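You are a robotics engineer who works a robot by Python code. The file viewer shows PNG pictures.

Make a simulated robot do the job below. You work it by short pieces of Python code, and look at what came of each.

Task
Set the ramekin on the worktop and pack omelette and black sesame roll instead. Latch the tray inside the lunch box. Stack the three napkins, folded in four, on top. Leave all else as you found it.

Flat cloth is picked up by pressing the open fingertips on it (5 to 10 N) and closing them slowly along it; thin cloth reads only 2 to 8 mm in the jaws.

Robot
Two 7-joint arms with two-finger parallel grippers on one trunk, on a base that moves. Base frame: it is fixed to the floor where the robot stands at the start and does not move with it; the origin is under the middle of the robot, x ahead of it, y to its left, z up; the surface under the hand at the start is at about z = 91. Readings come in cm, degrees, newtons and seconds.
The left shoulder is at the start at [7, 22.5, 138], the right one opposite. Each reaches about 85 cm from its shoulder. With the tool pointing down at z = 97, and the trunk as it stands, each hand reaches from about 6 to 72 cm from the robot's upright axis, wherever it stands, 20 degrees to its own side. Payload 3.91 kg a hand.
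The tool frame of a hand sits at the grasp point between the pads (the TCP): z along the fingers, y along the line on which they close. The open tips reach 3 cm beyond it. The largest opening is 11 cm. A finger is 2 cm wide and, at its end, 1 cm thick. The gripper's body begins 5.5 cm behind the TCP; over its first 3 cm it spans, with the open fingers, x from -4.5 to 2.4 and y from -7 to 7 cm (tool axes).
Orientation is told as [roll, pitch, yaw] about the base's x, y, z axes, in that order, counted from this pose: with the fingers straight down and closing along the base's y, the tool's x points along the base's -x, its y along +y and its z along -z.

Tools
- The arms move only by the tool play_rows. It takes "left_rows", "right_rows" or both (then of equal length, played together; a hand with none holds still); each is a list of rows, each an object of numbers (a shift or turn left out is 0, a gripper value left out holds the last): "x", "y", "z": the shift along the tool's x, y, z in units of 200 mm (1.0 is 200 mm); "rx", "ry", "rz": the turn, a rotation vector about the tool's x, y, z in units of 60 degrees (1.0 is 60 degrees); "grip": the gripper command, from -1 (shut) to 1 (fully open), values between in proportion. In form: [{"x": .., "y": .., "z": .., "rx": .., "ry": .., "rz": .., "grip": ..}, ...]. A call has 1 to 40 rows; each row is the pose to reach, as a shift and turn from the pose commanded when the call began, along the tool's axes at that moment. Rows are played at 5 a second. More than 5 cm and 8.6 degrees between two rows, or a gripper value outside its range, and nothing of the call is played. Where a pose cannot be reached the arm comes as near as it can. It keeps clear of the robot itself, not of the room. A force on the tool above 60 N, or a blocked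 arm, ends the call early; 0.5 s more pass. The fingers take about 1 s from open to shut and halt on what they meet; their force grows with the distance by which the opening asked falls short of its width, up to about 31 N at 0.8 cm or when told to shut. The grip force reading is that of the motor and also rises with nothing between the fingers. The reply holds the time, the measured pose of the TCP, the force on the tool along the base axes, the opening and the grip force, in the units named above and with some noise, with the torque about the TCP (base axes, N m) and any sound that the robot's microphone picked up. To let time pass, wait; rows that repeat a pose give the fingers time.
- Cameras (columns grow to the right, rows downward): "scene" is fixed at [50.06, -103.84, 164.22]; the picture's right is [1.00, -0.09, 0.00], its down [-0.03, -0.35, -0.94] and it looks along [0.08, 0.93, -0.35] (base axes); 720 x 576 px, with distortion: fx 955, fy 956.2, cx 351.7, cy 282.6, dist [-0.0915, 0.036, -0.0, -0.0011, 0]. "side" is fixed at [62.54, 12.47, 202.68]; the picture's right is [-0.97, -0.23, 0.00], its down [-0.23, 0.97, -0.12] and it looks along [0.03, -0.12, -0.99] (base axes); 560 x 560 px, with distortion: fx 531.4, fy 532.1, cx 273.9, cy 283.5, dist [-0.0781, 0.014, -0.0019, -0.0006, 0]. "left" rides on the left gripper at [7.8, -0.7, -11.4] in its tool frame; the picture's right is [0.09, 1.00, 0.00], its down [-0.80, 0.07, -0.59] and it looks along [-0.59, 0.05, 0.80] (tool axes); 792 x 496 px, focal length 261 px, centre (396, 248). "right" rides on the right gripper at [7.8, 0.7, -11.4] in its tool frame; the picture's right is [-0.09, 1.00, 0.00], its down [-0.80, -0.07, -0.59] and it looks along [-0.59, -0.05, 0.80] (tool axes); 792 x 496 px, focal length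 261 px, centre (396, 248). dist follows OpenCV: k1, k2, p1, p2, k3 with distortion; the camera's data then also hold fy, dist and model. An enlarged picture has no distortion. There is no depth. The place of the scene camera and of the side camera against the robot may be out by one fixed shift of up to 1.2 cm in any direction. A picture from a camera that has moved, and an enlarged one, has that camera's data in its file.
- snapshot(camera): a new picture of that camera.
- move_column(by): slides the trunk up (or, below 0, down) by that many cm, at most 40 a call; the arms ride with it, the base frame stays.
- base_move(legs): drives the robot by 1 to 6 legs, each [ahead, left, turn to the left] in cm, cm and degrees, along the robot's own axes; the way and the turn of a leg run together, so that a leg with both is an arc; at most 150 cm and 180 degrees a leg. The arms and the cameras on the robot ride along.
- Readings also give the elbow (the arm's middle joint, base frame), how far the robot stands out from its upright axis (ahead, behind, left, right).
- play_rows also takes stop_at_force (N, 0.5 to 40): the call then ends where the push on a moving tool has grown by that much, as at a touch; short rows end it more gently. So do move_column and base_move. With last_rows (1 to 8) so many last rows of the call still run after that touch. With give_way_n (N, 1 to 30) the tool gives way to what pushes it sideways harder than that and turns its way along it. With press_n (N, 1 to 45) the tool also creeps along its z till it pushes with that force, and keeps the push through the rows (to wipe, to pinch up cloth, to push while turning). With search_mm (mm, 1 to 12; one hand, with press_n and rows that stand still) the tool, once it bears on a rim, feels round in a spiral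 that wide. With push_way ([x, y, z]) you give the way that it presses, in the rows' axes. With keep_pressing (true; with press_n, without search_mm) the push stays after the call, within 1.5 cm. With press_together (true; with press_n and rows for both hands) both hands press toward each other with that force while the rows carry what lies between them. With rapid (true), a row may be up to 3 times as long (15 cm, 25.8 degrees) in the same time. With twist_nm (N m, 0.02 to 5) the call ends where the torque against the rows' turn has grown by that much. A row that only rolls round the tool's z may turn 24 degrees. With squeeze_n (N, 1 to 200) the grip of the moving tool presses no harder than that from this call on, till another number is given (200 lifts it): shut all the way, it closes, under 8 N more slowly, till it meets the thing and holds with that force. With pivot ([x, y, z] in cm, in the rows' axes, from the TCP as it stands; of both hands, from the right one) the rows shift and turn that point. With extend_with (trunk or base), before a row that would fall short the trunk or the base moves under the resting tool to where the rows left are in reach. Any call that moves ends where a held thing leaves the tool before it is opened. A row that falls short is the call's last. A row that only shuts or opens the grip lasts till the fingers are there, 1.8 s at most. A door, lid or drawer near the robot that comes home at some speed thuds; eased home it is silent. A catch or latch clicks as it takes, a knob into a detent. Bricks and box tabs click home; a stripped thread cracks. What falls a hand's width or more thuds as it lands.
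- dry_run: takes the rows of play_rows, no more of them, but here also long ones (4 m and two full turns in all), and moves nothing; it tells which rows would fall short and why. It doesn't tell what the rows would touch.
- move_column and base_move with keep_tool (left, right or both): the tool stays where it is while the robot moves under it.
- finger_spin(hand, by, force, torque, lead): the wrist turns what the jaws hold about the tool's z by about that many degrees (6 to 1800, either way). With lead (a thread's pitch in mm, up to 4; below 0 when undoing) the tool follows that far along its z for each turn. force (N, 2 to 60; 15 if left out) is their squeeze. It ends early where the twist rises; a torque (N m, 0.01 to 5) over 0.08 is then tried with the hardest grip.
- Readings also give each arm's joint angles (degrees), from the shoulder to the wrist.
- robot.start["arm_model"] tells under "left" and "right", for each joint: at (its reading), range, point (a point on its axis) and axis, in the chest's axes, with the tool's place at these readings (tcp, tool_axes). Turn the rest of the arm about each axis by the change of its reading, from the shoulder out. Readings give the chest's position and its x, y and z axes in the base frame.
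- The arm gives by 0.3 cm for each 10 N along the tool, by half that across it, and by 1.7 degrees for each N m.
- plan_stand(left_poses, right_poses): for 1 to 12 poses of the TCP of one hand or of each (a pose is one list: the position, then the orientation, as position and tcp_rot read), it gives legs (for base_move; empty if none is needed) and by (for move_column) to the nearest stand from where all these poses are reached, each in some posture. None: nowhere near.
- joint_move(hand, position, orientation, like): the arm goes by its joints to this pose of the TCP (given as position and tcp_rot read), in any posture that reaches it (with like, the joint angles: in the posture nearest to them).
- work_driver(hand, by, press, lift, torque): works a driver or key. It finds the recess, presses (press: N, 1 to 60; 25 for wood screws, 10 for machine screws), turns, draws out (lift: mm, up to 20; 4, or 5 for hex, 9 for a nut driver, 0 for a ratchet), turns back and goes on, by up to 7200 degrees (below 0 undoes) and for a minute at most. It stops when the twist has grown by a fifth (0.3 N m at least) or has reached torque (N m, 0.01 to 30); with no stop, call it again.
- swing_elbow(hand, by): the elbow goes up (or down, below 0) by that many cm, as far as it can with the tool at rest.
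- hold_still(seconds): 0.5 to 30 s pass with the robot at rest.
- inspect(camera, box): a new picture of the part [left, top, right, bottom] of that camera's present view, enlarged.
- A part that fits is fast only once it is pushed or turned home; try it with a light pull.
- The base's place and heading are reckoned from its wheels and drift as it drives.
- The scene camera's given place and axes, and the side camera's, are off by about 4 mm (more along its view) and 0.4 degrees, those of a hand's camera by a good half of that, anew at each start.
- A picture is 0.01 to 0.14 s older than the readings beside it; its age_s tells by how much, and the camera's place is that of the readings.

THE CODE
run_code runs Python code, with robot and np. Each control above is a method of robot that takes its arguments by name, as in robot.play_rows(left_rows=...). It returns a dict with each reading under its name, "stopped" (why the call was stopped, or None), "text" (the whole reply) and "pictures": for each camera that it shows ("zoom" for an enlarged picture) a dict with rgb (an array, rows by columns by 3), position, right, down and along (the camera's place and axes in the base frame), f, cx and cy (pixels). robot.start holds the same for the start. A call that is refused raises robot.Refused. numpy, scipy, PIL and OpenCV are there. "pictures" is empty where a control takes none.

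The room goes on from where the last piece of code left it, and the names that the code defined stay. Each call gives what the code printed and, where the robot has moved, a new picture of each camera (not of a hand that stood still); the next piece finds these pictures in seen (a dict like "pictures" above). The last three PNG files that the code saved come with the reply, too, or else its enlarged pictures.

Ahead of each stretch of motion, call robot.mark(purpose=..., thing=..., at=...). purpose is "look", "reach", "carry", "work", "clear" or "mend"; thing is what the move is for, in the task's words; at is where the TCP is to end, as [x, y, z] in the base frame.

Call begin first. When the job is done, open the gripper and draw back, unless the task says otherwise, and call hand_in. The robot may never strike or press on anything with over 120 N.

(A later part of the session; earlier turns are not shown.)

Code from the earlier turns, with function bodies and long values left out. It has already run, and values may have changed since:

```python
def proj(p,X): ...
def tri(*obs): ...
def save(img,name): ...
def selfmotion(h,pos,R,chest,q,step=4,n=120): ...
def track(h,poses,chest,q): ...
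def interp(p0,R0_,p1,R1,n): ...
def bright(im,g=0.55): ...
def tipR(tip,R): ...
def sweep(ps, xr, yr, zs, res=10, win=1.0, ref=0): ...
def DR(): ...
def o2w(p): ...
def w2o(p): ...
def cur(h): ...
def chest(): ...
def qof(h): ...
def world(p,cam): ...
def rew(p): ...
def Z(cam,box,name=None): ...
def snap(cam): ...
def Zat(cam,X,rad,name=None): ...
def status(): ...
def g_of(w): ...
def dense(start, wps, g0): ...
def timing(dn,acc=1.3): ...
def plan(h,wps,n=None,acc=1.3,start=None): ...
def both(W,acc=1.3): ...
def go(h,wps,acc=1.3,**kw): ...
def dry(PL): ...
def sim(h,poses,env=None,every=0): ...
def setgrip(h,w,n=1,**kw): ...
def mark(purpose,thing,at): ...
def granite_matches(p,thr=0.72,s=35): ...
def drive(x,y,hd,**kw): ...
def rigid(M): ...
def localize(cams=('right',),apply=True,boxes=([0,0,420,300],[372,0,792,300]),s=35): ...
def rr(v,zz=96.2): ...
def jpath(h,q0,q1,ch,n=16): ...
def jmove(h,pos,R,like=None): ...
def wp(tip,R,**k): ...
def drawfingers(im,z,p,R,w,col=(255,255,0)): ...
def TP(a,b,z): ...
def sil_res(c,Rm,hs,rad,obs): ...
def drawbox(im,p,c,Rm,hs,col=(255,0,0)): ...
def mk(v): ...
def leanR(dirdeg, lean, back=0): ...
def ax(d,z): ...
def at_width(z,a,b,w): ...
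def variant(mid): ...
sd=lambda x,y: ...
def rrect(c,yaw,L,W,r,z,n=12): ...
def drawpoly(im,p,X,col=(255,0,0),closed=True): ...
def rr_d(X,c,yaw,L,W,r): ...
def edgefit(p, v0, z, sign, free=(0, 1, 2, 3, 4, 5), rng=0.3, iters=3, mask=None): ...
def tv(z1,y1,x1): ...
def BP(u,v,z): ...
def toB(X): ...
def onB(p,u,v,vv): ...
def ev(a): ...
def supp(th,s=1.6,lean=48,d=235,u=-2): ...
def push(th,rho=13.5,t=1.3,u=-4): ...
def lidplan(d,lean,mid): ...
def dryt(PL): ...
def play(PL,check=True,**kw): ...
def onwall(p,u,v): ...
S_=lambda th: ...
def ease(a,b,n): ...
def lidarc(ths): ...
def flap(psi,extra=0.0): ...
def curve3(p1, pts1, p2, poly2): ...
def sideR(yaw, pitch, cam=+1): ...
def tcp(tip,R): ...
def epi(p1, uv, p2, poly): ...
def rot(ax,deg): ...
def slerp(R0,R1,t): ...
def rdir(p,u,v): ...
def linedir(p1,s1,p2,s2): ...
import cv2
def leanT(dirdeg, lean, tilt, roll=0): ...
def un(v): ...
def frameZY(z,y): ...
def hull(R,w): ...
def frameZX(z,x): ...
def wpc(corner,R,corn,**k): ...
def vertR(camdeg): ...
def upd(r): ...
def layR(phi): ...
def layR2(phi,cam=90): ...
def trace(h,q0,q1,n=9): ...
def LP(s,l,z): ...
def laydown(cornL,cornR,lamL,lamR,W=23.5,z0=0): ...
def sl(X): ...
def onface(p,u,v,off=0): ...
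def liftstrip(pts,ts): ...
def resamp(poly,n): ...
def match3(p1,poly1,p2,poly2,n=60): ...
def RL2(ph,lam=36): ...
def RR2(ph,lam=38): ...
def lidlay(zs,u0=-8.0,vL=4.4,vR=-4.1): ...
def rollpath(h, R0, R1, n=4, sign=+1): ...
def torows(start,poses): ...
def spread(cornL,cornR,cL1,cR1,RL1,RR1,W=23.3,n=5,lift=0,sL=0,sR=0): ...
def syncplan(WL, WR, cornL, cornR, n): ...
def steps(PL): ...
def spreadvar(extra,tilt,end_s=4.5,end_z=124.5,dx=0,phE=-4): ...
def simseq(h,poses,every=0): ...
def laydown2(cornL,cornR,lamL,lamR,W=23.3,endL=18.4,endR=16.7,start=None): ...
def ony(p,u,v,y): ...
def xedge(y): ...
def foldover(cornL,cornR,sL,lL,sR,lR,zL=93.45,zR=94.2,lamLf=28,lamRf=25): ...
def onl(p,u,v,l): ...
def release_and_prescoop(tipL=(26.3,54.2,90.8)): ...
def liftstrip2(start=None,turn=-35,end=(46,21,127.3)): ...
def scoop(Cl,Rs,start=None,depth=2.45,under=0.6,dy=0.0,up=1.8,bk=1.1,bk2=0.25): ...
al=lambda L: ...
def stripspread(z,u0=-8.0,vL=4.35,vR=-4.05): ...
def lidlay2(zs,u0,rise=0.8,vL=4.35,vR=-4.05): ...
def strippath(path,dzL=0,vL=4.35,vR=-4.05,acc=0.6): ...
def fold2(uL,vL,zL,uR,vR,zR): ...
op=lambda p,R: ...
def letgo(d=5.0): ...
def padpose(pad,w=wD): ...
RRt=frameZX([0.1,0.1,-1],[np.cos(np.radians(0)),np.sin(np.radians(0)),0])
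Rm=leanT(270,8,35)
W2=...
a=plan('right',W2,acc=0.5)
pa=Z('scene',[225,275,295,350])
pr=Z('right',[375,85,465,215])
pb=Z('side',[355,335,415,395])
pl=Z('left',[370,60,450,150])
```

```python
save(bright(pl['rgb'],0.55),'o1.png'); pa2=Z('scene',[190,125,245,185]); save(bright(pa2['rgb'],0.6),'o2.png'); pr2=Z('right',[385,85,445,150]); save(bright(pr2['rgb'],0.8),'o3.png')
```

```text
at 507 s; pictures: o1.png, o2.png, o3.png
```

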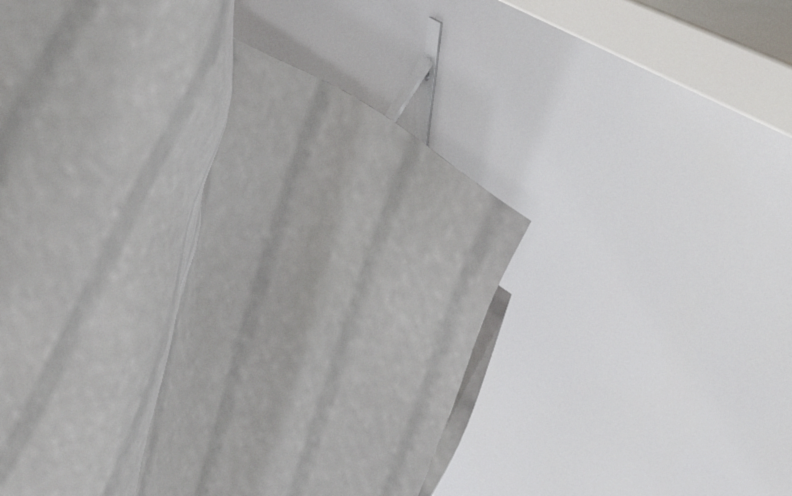

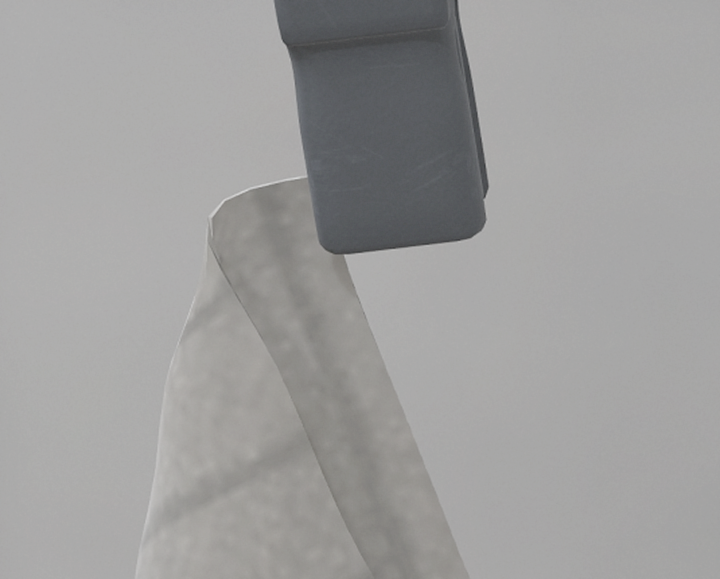

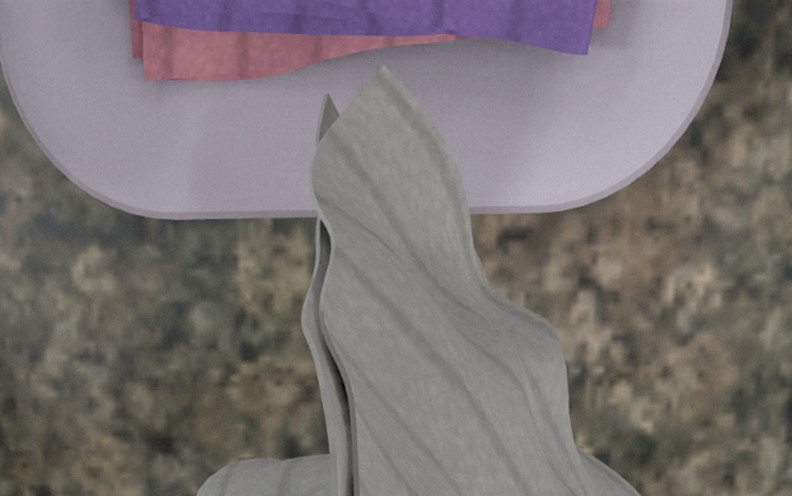

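```python
p,R=cur('right'); cR=np.array([-0.6,0,2.3]); c0=p+R@cR
Rt=rot([0,1,0],-42)@R
W=[wpc(c0+[2.5,-1,0.5],Rt,cR,w=0,v=2,a=8)]
a=plan('right',W,acc=1.5); sim('right',a); print(len(a),Rt.round(2))
mark('work','grey napkin: let it hang open',a[-1][0]); play({'right':a}); status()
pa=Z('scene',[130,130,330,400]); pl=Z('left',[240,0,520,280]); pb=Z('side',[340,290,480,430])
save(bright(pa['rgb'],0.8),'o1.png'); save(bright(pl['rgb'],0.7),'o2.png'); save(pb['rgb'],'o3.png')
```

```text
sim right 7 rows; end q [ 159.   25. -115.  116.  -60.   11.   -1.] maxerr 0.0 clear (39.8, 'wall', 'cam', 0)
7 [[ 0.68  0.07  0.73]
 [ 0.   -1.    0.09]
 [ 0.74 -0.06 -0.67]]
left pos [ 39.46  29.87 119.48] rpy [-179.7  -82.8  107.7] w 2.41 ff 0.0 F [1.0, 3.9, 2.2] q [66, 81, -108, 116, 28, 40, 69] elb [ 10.  68. 135.]
right pos [ 43.53  10.94 143.09] rpy [  -5.4   47.5 -179.7] w 0.15 ff 16.5 F [1.0, -1.5, -1.0] q [154, 26, -109, 116, -66, 8, -2] elb [ 13. -19. 163.]
base [-4.68, 15.81, -2.8] chest z 137.99 t 509.3 stopped None
at 510 s; pictures: scene, right, side, o1.png, o2.png, o3.png
```

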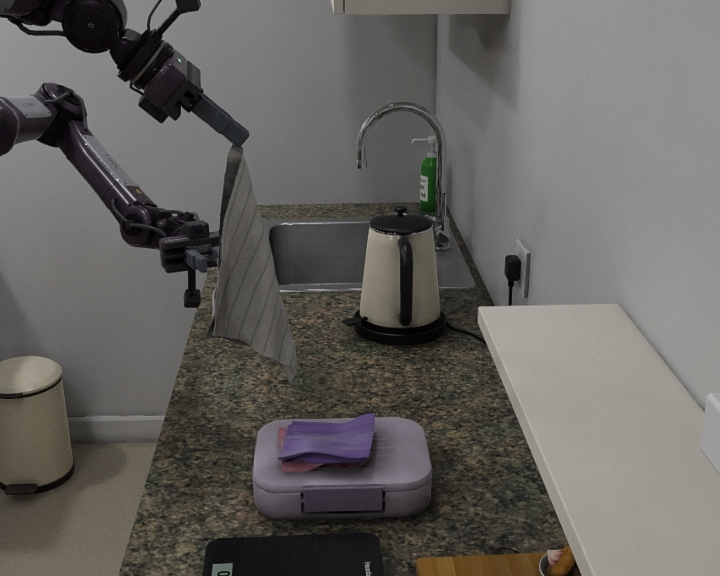

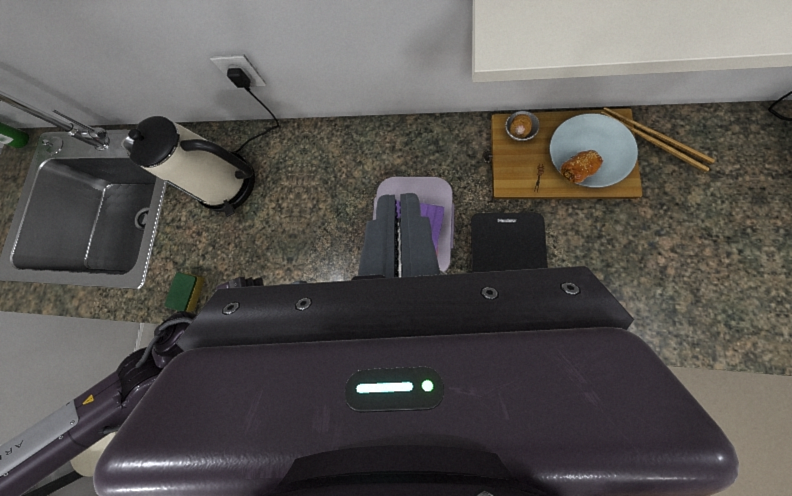

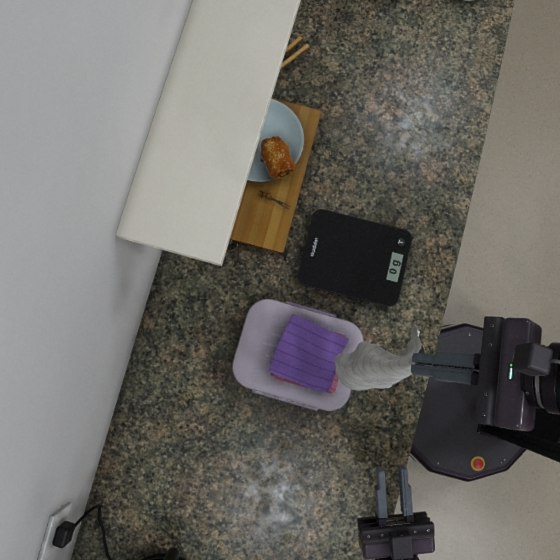

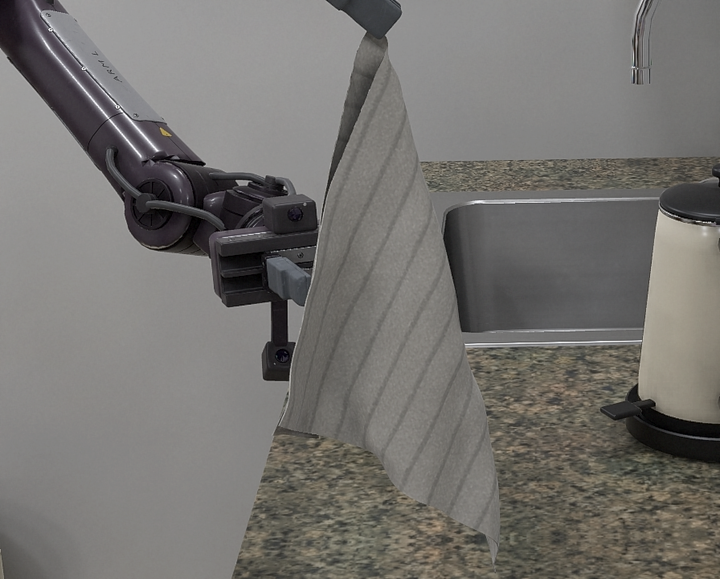

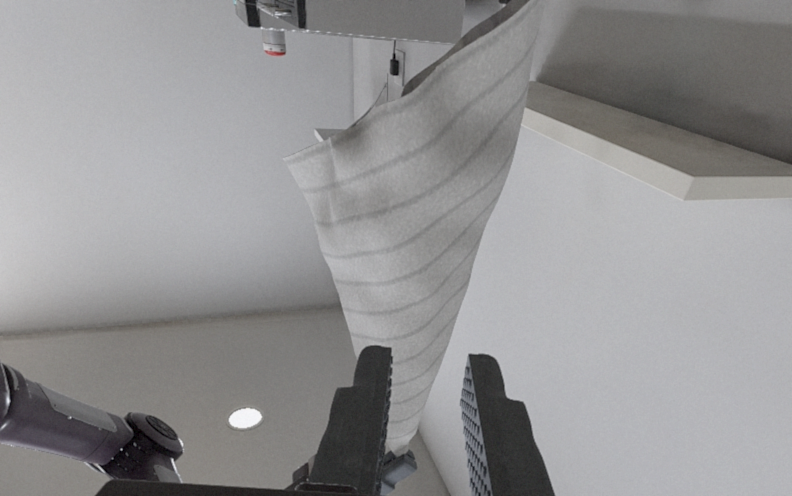

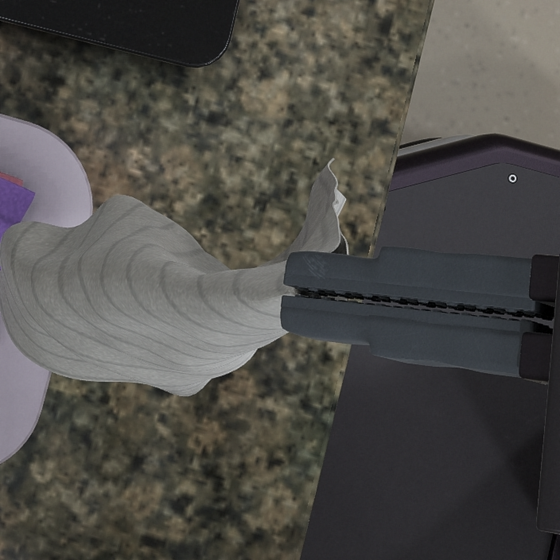

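```python
pa=Z('scene',[195,130,265,250]); pa2=Z('scene',[195,270,265,350]); pb=Z('side',[395,315,435,365])
save(bright(pa['rgb'],0.6),'o1.png'); save(bright(pa2['rgb'],0.6),'o2.png'); save(bright(pb['rgb'],0.7),'o3.png')
```

```text
at 514 s; pictures: o1.png, o2.png, o3.png
```

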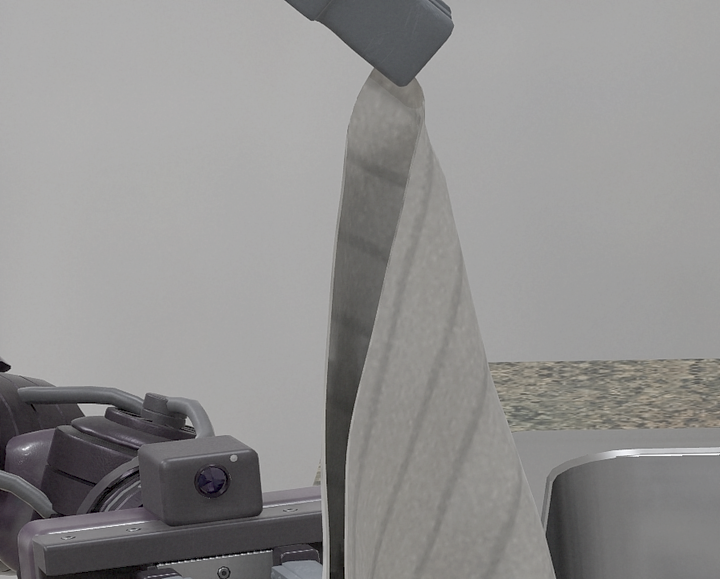

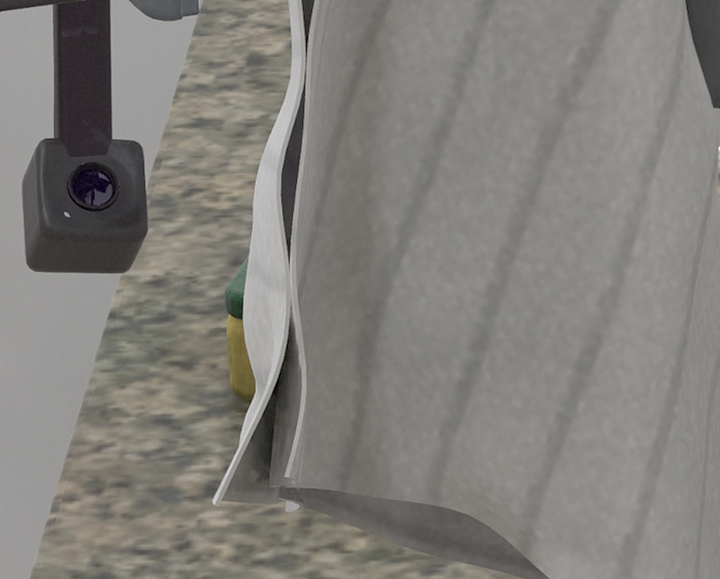

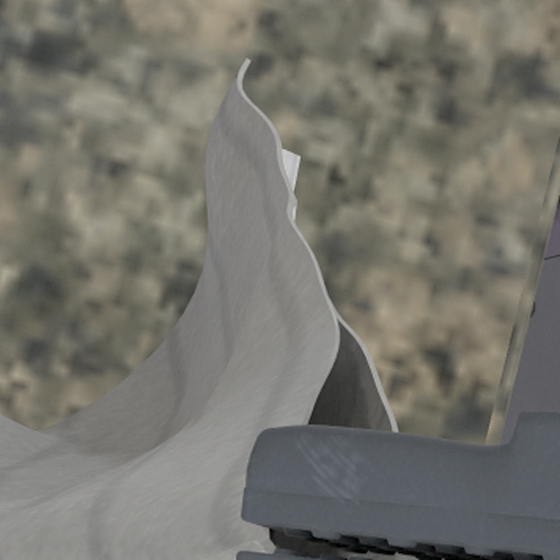

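```python
p,R=cur('right'); c0=p+R@cR
az=np.radians(103)
R5=frameZX([0.1,0.1,-1],[np.cos(az),np.sin(az),0])
W=[wpc([44.5,10,141.5],R5,cR,w=0,v=1.5,a=6)]
a=plan('right',W,acc=0.4); sim('right',a,every=5); print(dryt({'right':a}))
```

```text
0 [ 43.5  10.9 143.1] [ 154.   27. -110.  116.  -65.    9.   -5.] 0.0 (41.1, 'shelf', 'body')
5 [ 43.7  10.8 143.3] [ 153.   31. -112.  111.  -59.   21.  -37.] 0.0 (39.6, 'shelf', 'body')
10 [ 43.9  10.6 143.5] [ 154.   27. -117.  101.  -57.   38.  -69.] 0.0 (38.2, 'shelf', 'body')
15 [ 44.   10.4 143.7] [ 156.   15. -126.   89.  -57.   57. -102.] 0.0 (37.4, 'shelf', 'body')
sim right 20 rows; end q [ 159.    6. -134.   83.  -55.   68. -119.] maxerr 0.02 clear (37.3, 'shelf', 'body', 16)
every row is in reach
at 514 s; pictures: scene, side
```

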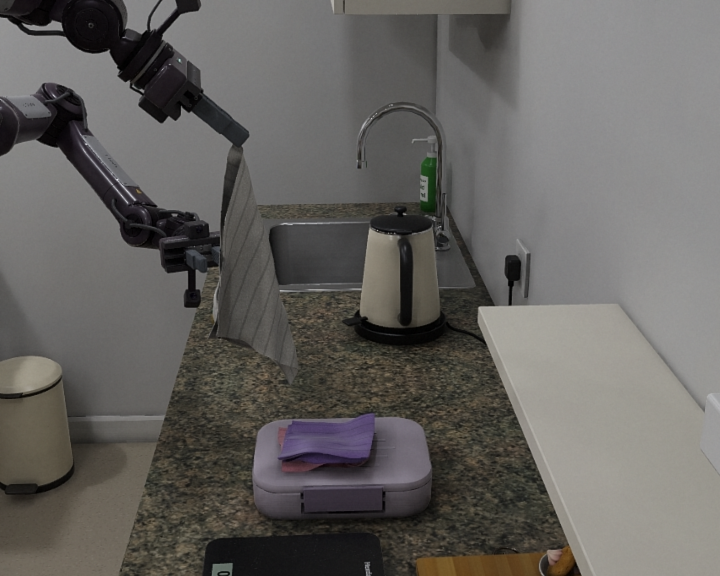

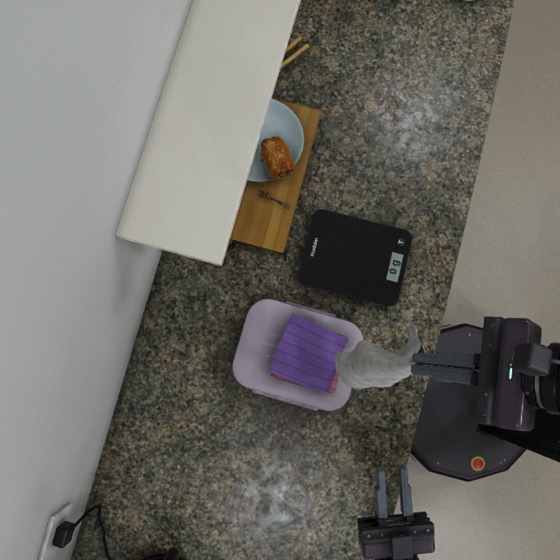

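```python
mark('work','grey napkin: turn its corners to the left hand',a[-1][0]); play({'right':a}); status()
pa=Z('scene',[130,130,330,400]); pl=Z('left',[260,0,520,240]); pb=Z('side',[340,320,480,460])
save(bright(pa['rgb'],0.8),'o1.png'); save(bright(pl['rgb'],0.7),'o2.png'); save(pb['rgb'],'o3.png')
```

```text
left pos [ 39.45  29.88 119.48] rpy [-179.8  -82.8  107.8] w 2.41 ff 0.0 F [1.2, 2.7, 2.2] q [66, 81, -108, 117, 28, 40, 69] elb [ 10.  68. 135.]
right pos [ 44.17  10.28 143.82] rpy [  6.7   4.1 -76.6] w 0.15 ff 16.6 F [1.3, -1.5, -0.3] q [155, 7, -129, 81, -67, 65, -126] elb [ 15.  -9. 165.]
base [-4.68, 15.81, -2.8] chest z 137.99 t 517.9 stopped None
at 519 s; pictures: scene, right, side, o1.png, o2.png, o3.png
```

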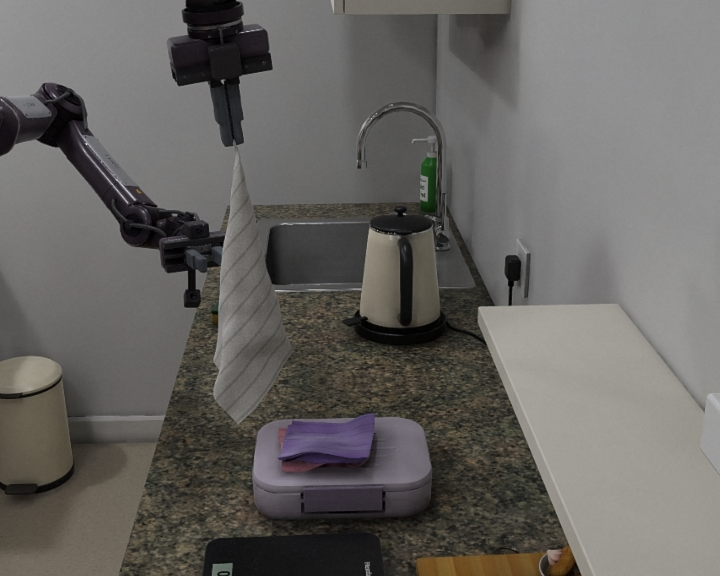

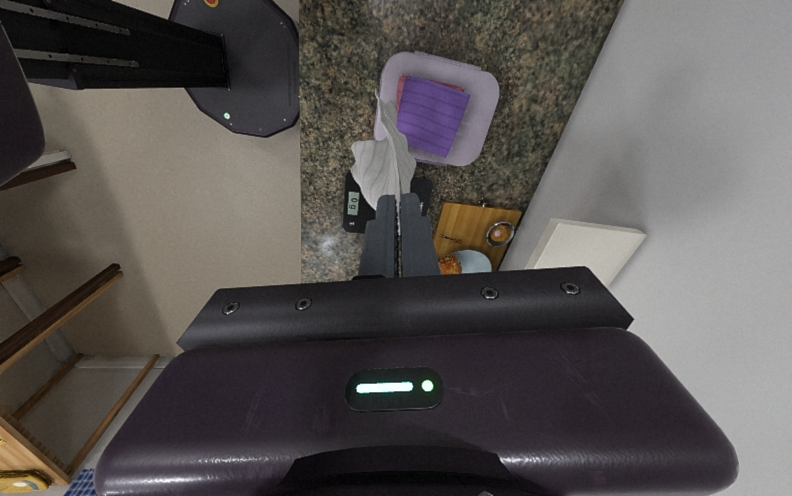

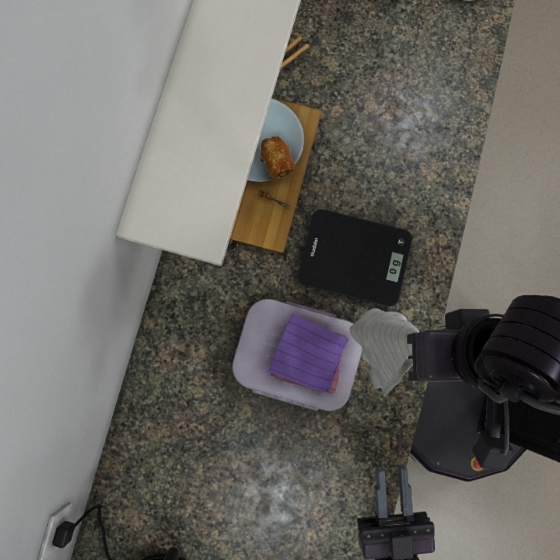

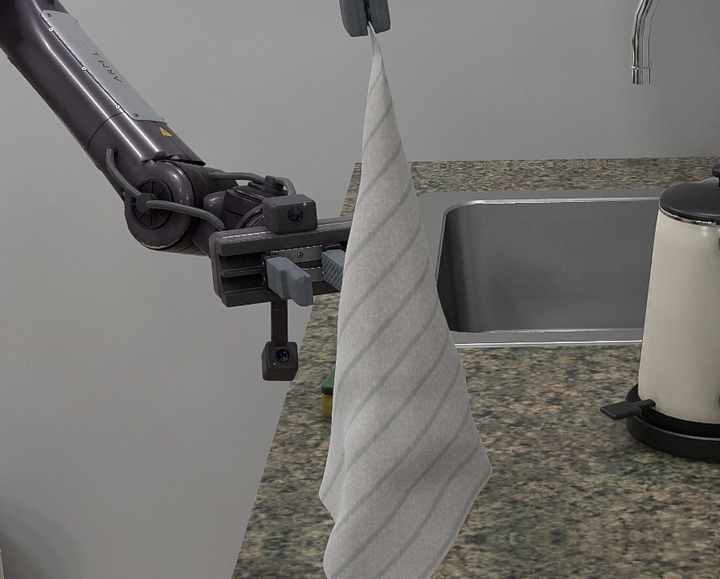

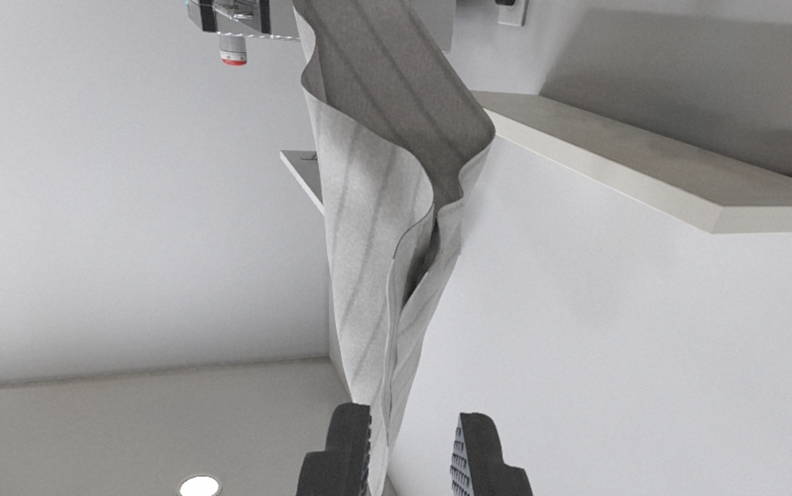

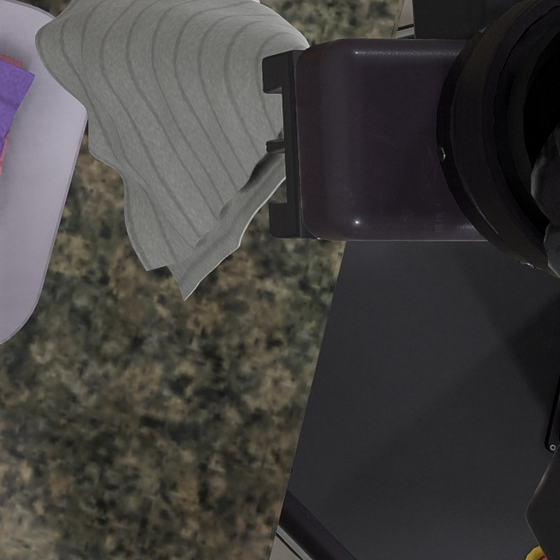

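```python
pl=Z('left',[365,55,435,170]); pr=Z('right',[360,78,425,150]); pb=Z('side',[360,355,410,405])
save(bright(pl['rgb'],0.7),'o1.png'); save(bright(pr['rgb'],0.8),'o2.png'); save(bright(pb['rgb'],0.7),'o3.png')
```

```text
at 520 s; pictures: o1.png, o2.png, o3.png
```

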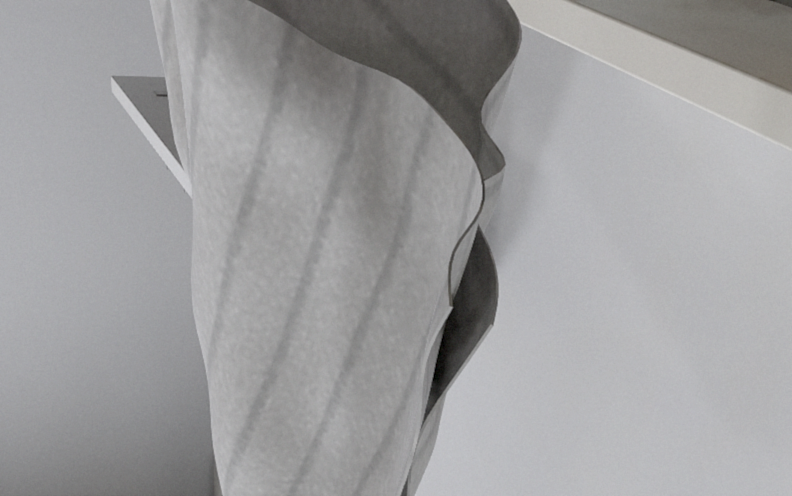

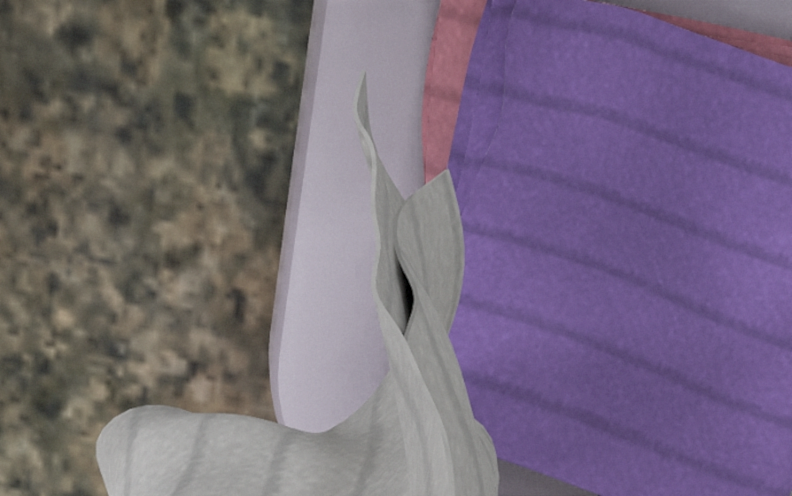

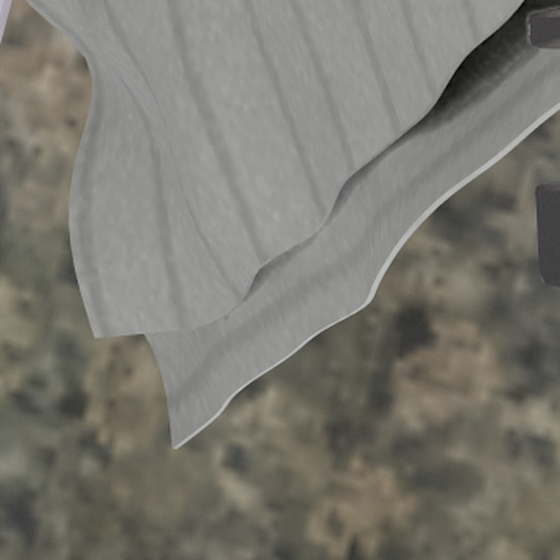

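```python
A_,e_=tri((pl,451,306),(pr,365,72),(pb,175,448)); print('A',A_,e_)
B_,e_=tri((pl,492,326),(pr,447,170),(pb,96,337)); print('B',B_,e_)
As=match3(pr,[(365,72),(357,100),(358,122),(374,165),(377,230),(376,290),(395,345)],pb,[(175,448),(215,415),(235,392),(300,345),(370,300),(400,245),(440,200)]); print('A side\n',As[::8].round(2))
Ab=match3(pl,[(451,306),(450,270),(456,243),(475,218),(484,190),(478,160),(450,120),(410,85)],pb,[(175,448),(172,410),(160,365),(146,335)]); print('A bottom\n',Ab[::6].round(2))
Bs=match3(pr,[(447,170),(420,188),(400,208),(395,240),(405,275),(415,295)],pb,[(96,337),(160,333),(205,323),(245,300),(258,270),(320,230)]); print('B side\n',Bs[::8].round(2))
Bb=match3(pl,[(492,326),(498,295),(494,260),(480,228)],pb,[(96,337),(78,275),(70,205),(80,140)]); print('B bottom\n',Bb[::10].round(2))
```

```text
A [ 45.04  16.68 118.37] [0.08 0.14 0.17]
B [ 46.63  15.39 119.27] [0.08 0.16 0.19]
A side
 [[ 45.03  16.69 117.65]
 [ 44.93  16.24 118.44]
 [ 45.    15.75 120.19]
 [ 45.06  15.29 121.79]
 [ 45.01  14.82 123.3 ]
 [ 44.94  14.39 124.67]
 [ 44.89  14.   126.05]
 [ 44.97  13.67 127.48]
 [ 44.95  13.31 127.82]
 [ 44.82  13.04 128.13]]
A bottom
 [[ 45.1   16.52 118.4 ]
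 [ 45.07  16.39 117.97]
 [ 45.07  16.27 117.53]
 [ 45.13  16.11 117.48]
 [ 45.2   15.96 117.45]
 [ 45.28  15.81 117.43]
 [ 45.35  15.65 117.47]
 [ 45.44  15.5  117.47]
 [ 45.55  15.37 117.4 ]
 [ 45.69  15.29 117.03]
 [ 45.71  15.26 116.57]
 [ 45.58  15.26 116.11]
 [ 45.38  15.23 115.71]
 [ 45.17  15.19 115.35]
 [ 44.93  15.14 115.05]
 [ 44.74  15.07 114.79]]
B side
 [[ 46.63  15.38 118.39]
 [ 46.42  15.26 118.07]
 [ 46.09  15.08 118.87]
 [ 45.78  14.87 119.72]
 [ 45.6   14.63 120.94]
 [ 45.54  14.38 121.85]
 [ 45.57  14.17 122.83]
 [ 45.65  13.95 123.46]
 [ 45.61  13.72 124.14]
 [ 45.48  13.58 124.81]]
B bottom
 [[ 46.73  15.2  119.36]
 [ 46.91  14.82 119.15]
 [ 47.11  14.4  119.  ]
 [ 47.3   13.95 119.16]
 [ 47.43  13.49 119.04]
 [ 47.46  13.08 118.79]
 [ 47.44  12.69 118.55]
 [ 47.32  12.57 118.23]]
at 520 s; pictures: none, as the robot has not moved
```

```python
Rg=frameZY([0.12,-1,0.07],[1,0.12,0])
if Rg[2,0]>0: Rg=frameZY([0.12,-1,0.07],[-1,-0.12,0])
print(Rg.round(2))
corn=np.array([-0.3,-0.1*np.sign(Rg[0,1]),0.6])
w1=wpc(A_,Rg,corn,w=2.2,v=1.0); w0=wpc(A_-Rg[:,2]*3.6,Rg,corn,w=2.2,v=2)
mark('reach','second corner of the grey napkin',w1['p'])
a=plan('left',[w0],acc=0.8); sim('left',a); play({'left':a}); status()
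pl=Z('left',[350,150,450,260]); pr=Z('right',[350,45,435,140]); pb=Z('side',[360,365,410,415])
save(drawfingers(bright(pl['rgb'],0.7).copy(),pl,w1['p'],Rg,2.1),'o1.png'); save(drawfingers(bright(pr['rgb'],0.8).copy(),pr,w1['p'],Rg,2.1),'o2.png'); save(bright(pb['rgb'],0.7),'o3.png'); print(proj(pl,A_),proj(pr,A_),proj(pb,A_))
```

```text
[[ 0.01  0.99  0.12]
 [-0.07  0.12 -0.99]
 [-1.    0.    0.07]]
sim left 8 rows; end q [  70.   59. -105.  102.   21.   41.   72.] maxerr 0.01 clear (13.2, 'box', 'cam', 7)
left pos [ 44.59  20.83 117.82] rpy [-177.5  -85.8   94.6] w 2.11 ff 0.0 F [-0.8, 4.5, 2.2] q [69, 60, -103, 102, 20, 41, 72] elb [ 19.  63. 132.]
right pos [ 44.18  10.3  143.85] rpy [  6.7   4.1 -76.7] w 0.15 ff 16.0 F [0.6, -1.5, -1.8] q [155, 7, -129, 81, -67, 65, -126] elb [ 15.  -9. 165.]
base [-4.68, 15.81, -2.8] chest z 138.0 t 521.8 stopped None
[[378.58 253.41]] [[371.85 234.36]] [[180.73 347.24]]
at 522 s; pictures: scene, left, side, o1.png, o2.png, o3.png
```

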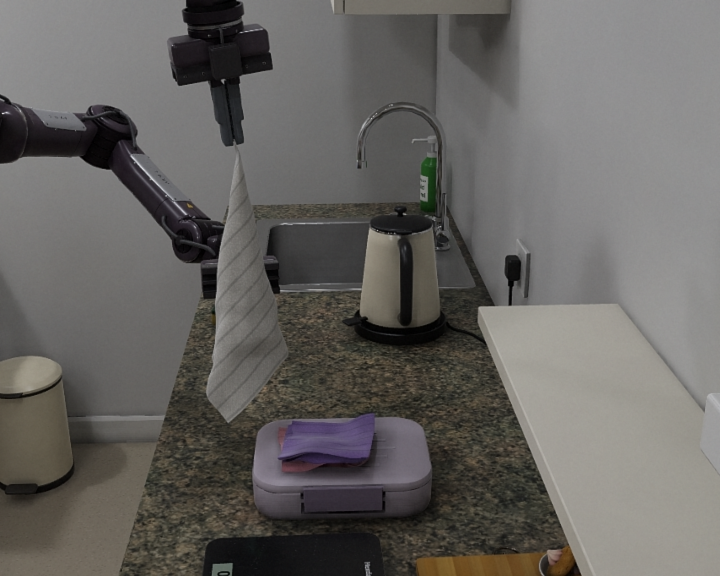

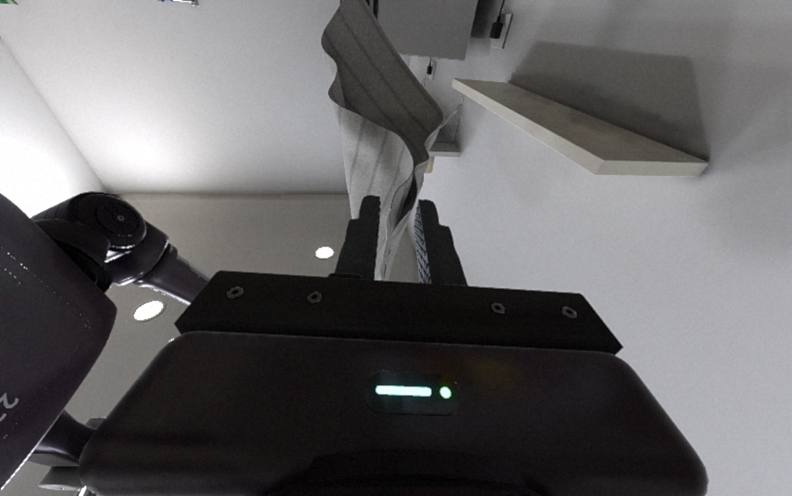

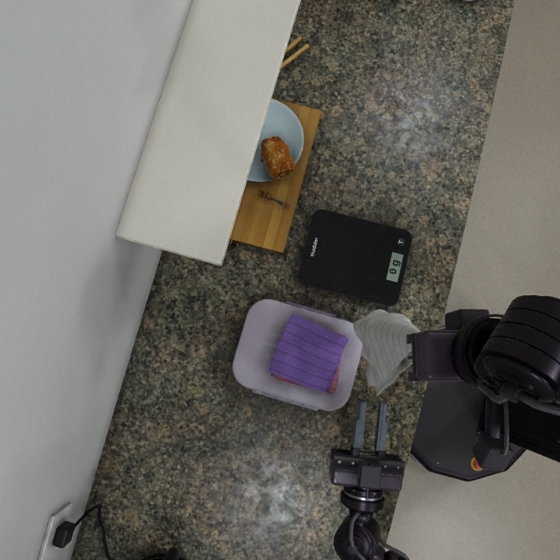

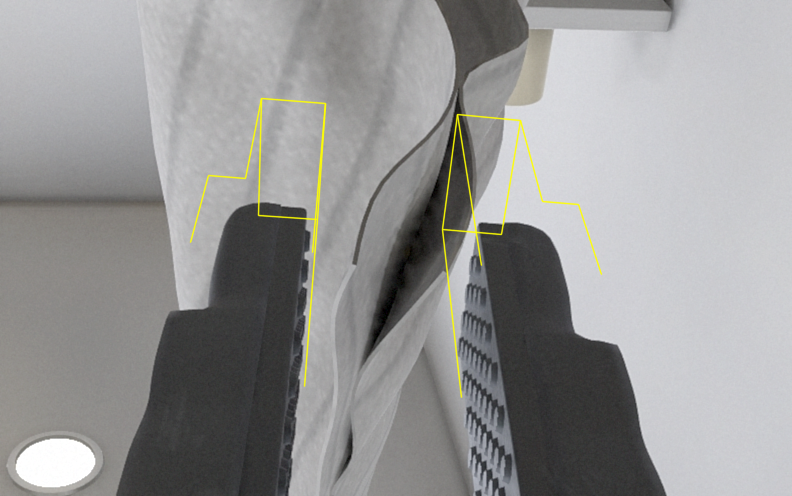

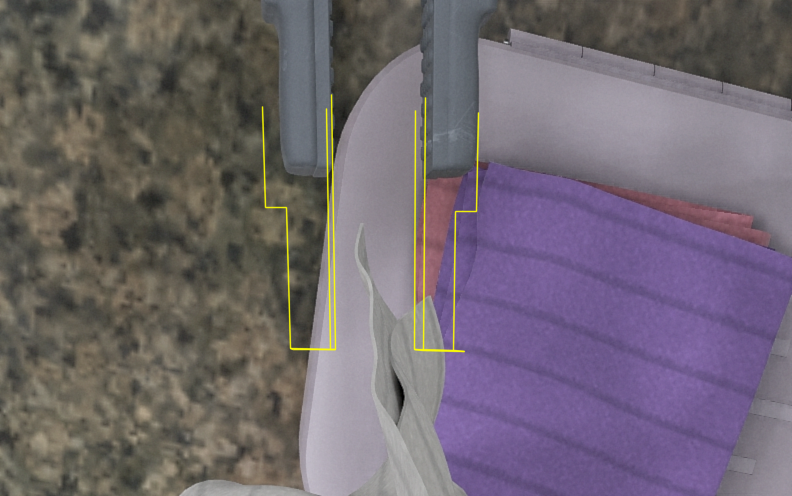

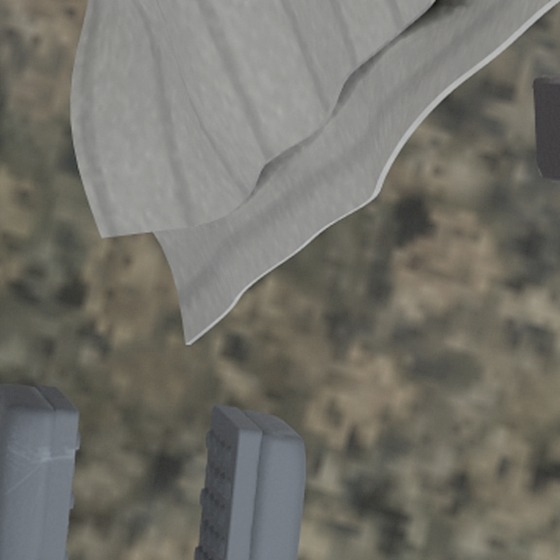

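```python
import time
ims=[]
for i in range(6):
    q_=Z('right',[360,70,410,125]); ims.append(q_['rgb'][:, 250:550]); time.sleep(0.15)
save(bright(np.hstack([cv2.resize(m,None,fx=0.8,fy=0.8) for m in ims]),0.8),'o1.png')
pl=Z('left',[350,150,450,260]); pr=Z('right',[360,70,410,125]); save(bright(pl['rgb'],0.7),'o2.png'); save(bright(pr['rgb'],0.8),'o3.png')
```

```text
at 522 s; pictures: o1.png, o2.png, o3.png
```

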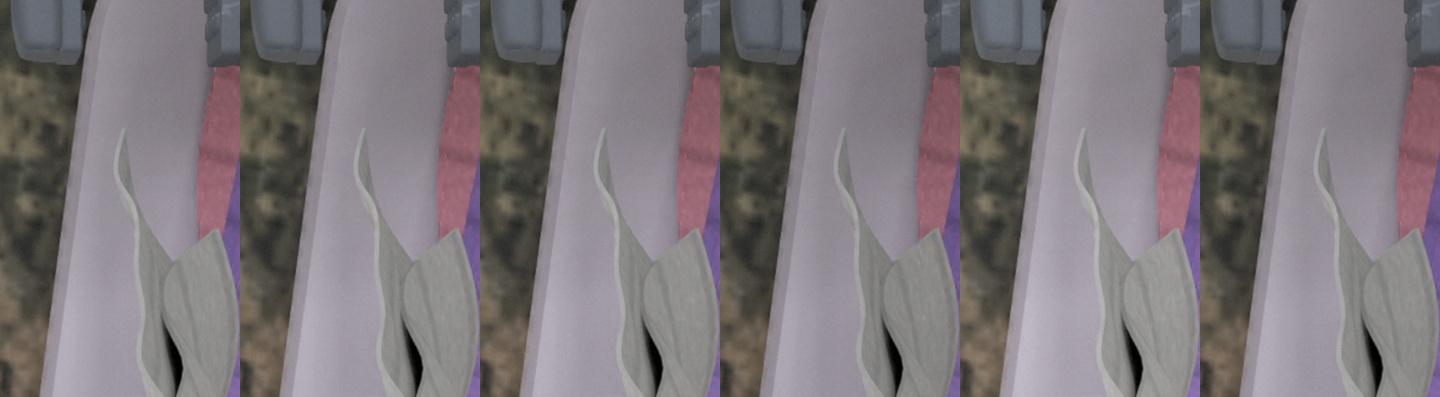

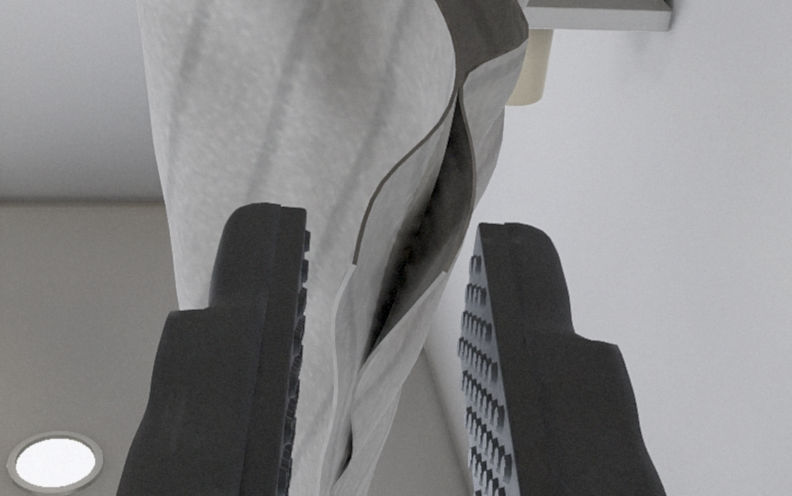

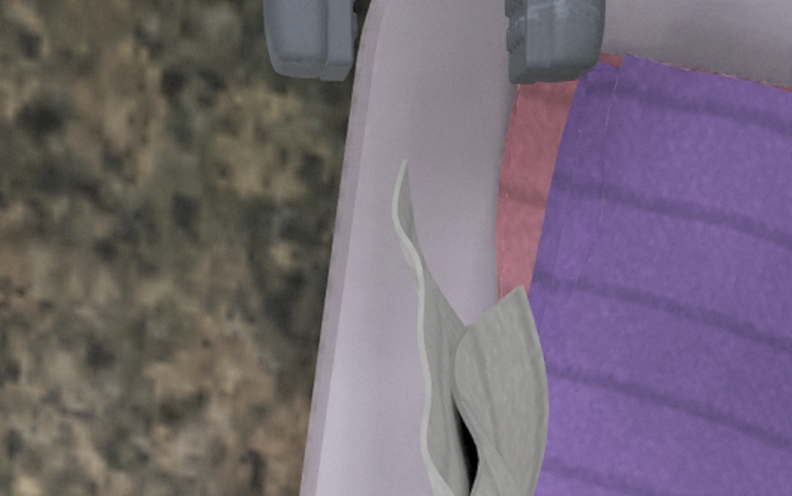

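```python
p,R=cur('left')
A2,e1_=tri((pl,354,266),(pr,405,160)); B2,e2_=tri((pl,445,272),(pr,522,286)); print(A2,e1_,(R.T@(A2-p)).round(2),B2,e2_,(R.T@(B2-p)).round(2))
for uv in [(365,215),(385,178),(420,143),(445,112)]:
    X=epi(pl,uv,pr,[(405,160),(412,200),(420,245),(440,285),(470,330),(490,370)]); print('A bottom',(R.T@(X[0]-p)).round(2),X[1])
for uv in [(465,240),(475,190),(468,130)]:
    X=epi(pl,uv,pr,[(522,286),(538,335),(548,400),(545,460),(535,495)]); print('B bottom',(R.T@(X[0]-p)).round(2),X[1])
for uv in [(410,310),(370,355)]:
    X=epi(pl,uv,pr,[(522,286),(490,308),(465,332),(453,370),(462,415),(478,460)]); print('B side',(R.T@(X[0]-p)).round(2),X[1])
```

```text
[ 44.72  16.86 118.49] [0.06 0.06] [-0.38 -0.36  4.  ] [ 46.4   15.62 119.38] [0.06 0.06] [-1.16  1.15  5.5 ]
A bottom [ 0.48 -0.28  3.94] 0.04
A bottom [ 0.72 -0.05  4.72] 0.0
A bottom [0.92 0.47 5.68] 0.0
A bottom [1.26 0.84 6.14] 0.0
B bottom [-0.66  1.36  5.71] 0.0
B bottom [-0.55  1.64  7.44] 0.0
B bottom [0.22 1.52 8.13] 0.07
B side [-2.07  0.62  5.81] 0.0
B side [-3.41  0.06  6.44] 0.0
at 522 s; pictures: none, as the robot has not moved
```

```python
go('left',[dict(p=p+R@np.array([0.35,0.0,3.3]),R=R,w=2.2,v=0.8)],acc=0.5); status()
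pl=Z('left',[350,150,450,270]); pr=Z('right',[360,70,410,125]); pb=Z('side',[360,365,410,415])
save(bright(pl['rgb'],0.7),'o1.png'); save(bright(pr['rgb'],0.8),'o2.png'); save(bright(pb['rgb'],0.7),'o3.png')
```

```text
left pos [ 45.01  17.49 117.68] rpy [-177.6  -85.8   94.7] w 2.11 ff 0.1 F [0.2, 4.0, 2.3] q [70, 55, -104, 101, 21, 37, 72] elb [ 21.  61. 131.]
right pos [ 44.2   10.28 143.85] rpy [  6.7   4.1 -76.7] w 0.15 ff 16.3 F [0.5, -1.6, -2.1] q [155, 7, -129, 81, -67, 65, -126] elb [ 15.  -9. 165.]
base [-4.68, 15.81, -2.8] chest z 137.97 t 523.2 stopped None
at 524 s; pictures: scene, left, side, o1.png, o2.png, o3.png
```

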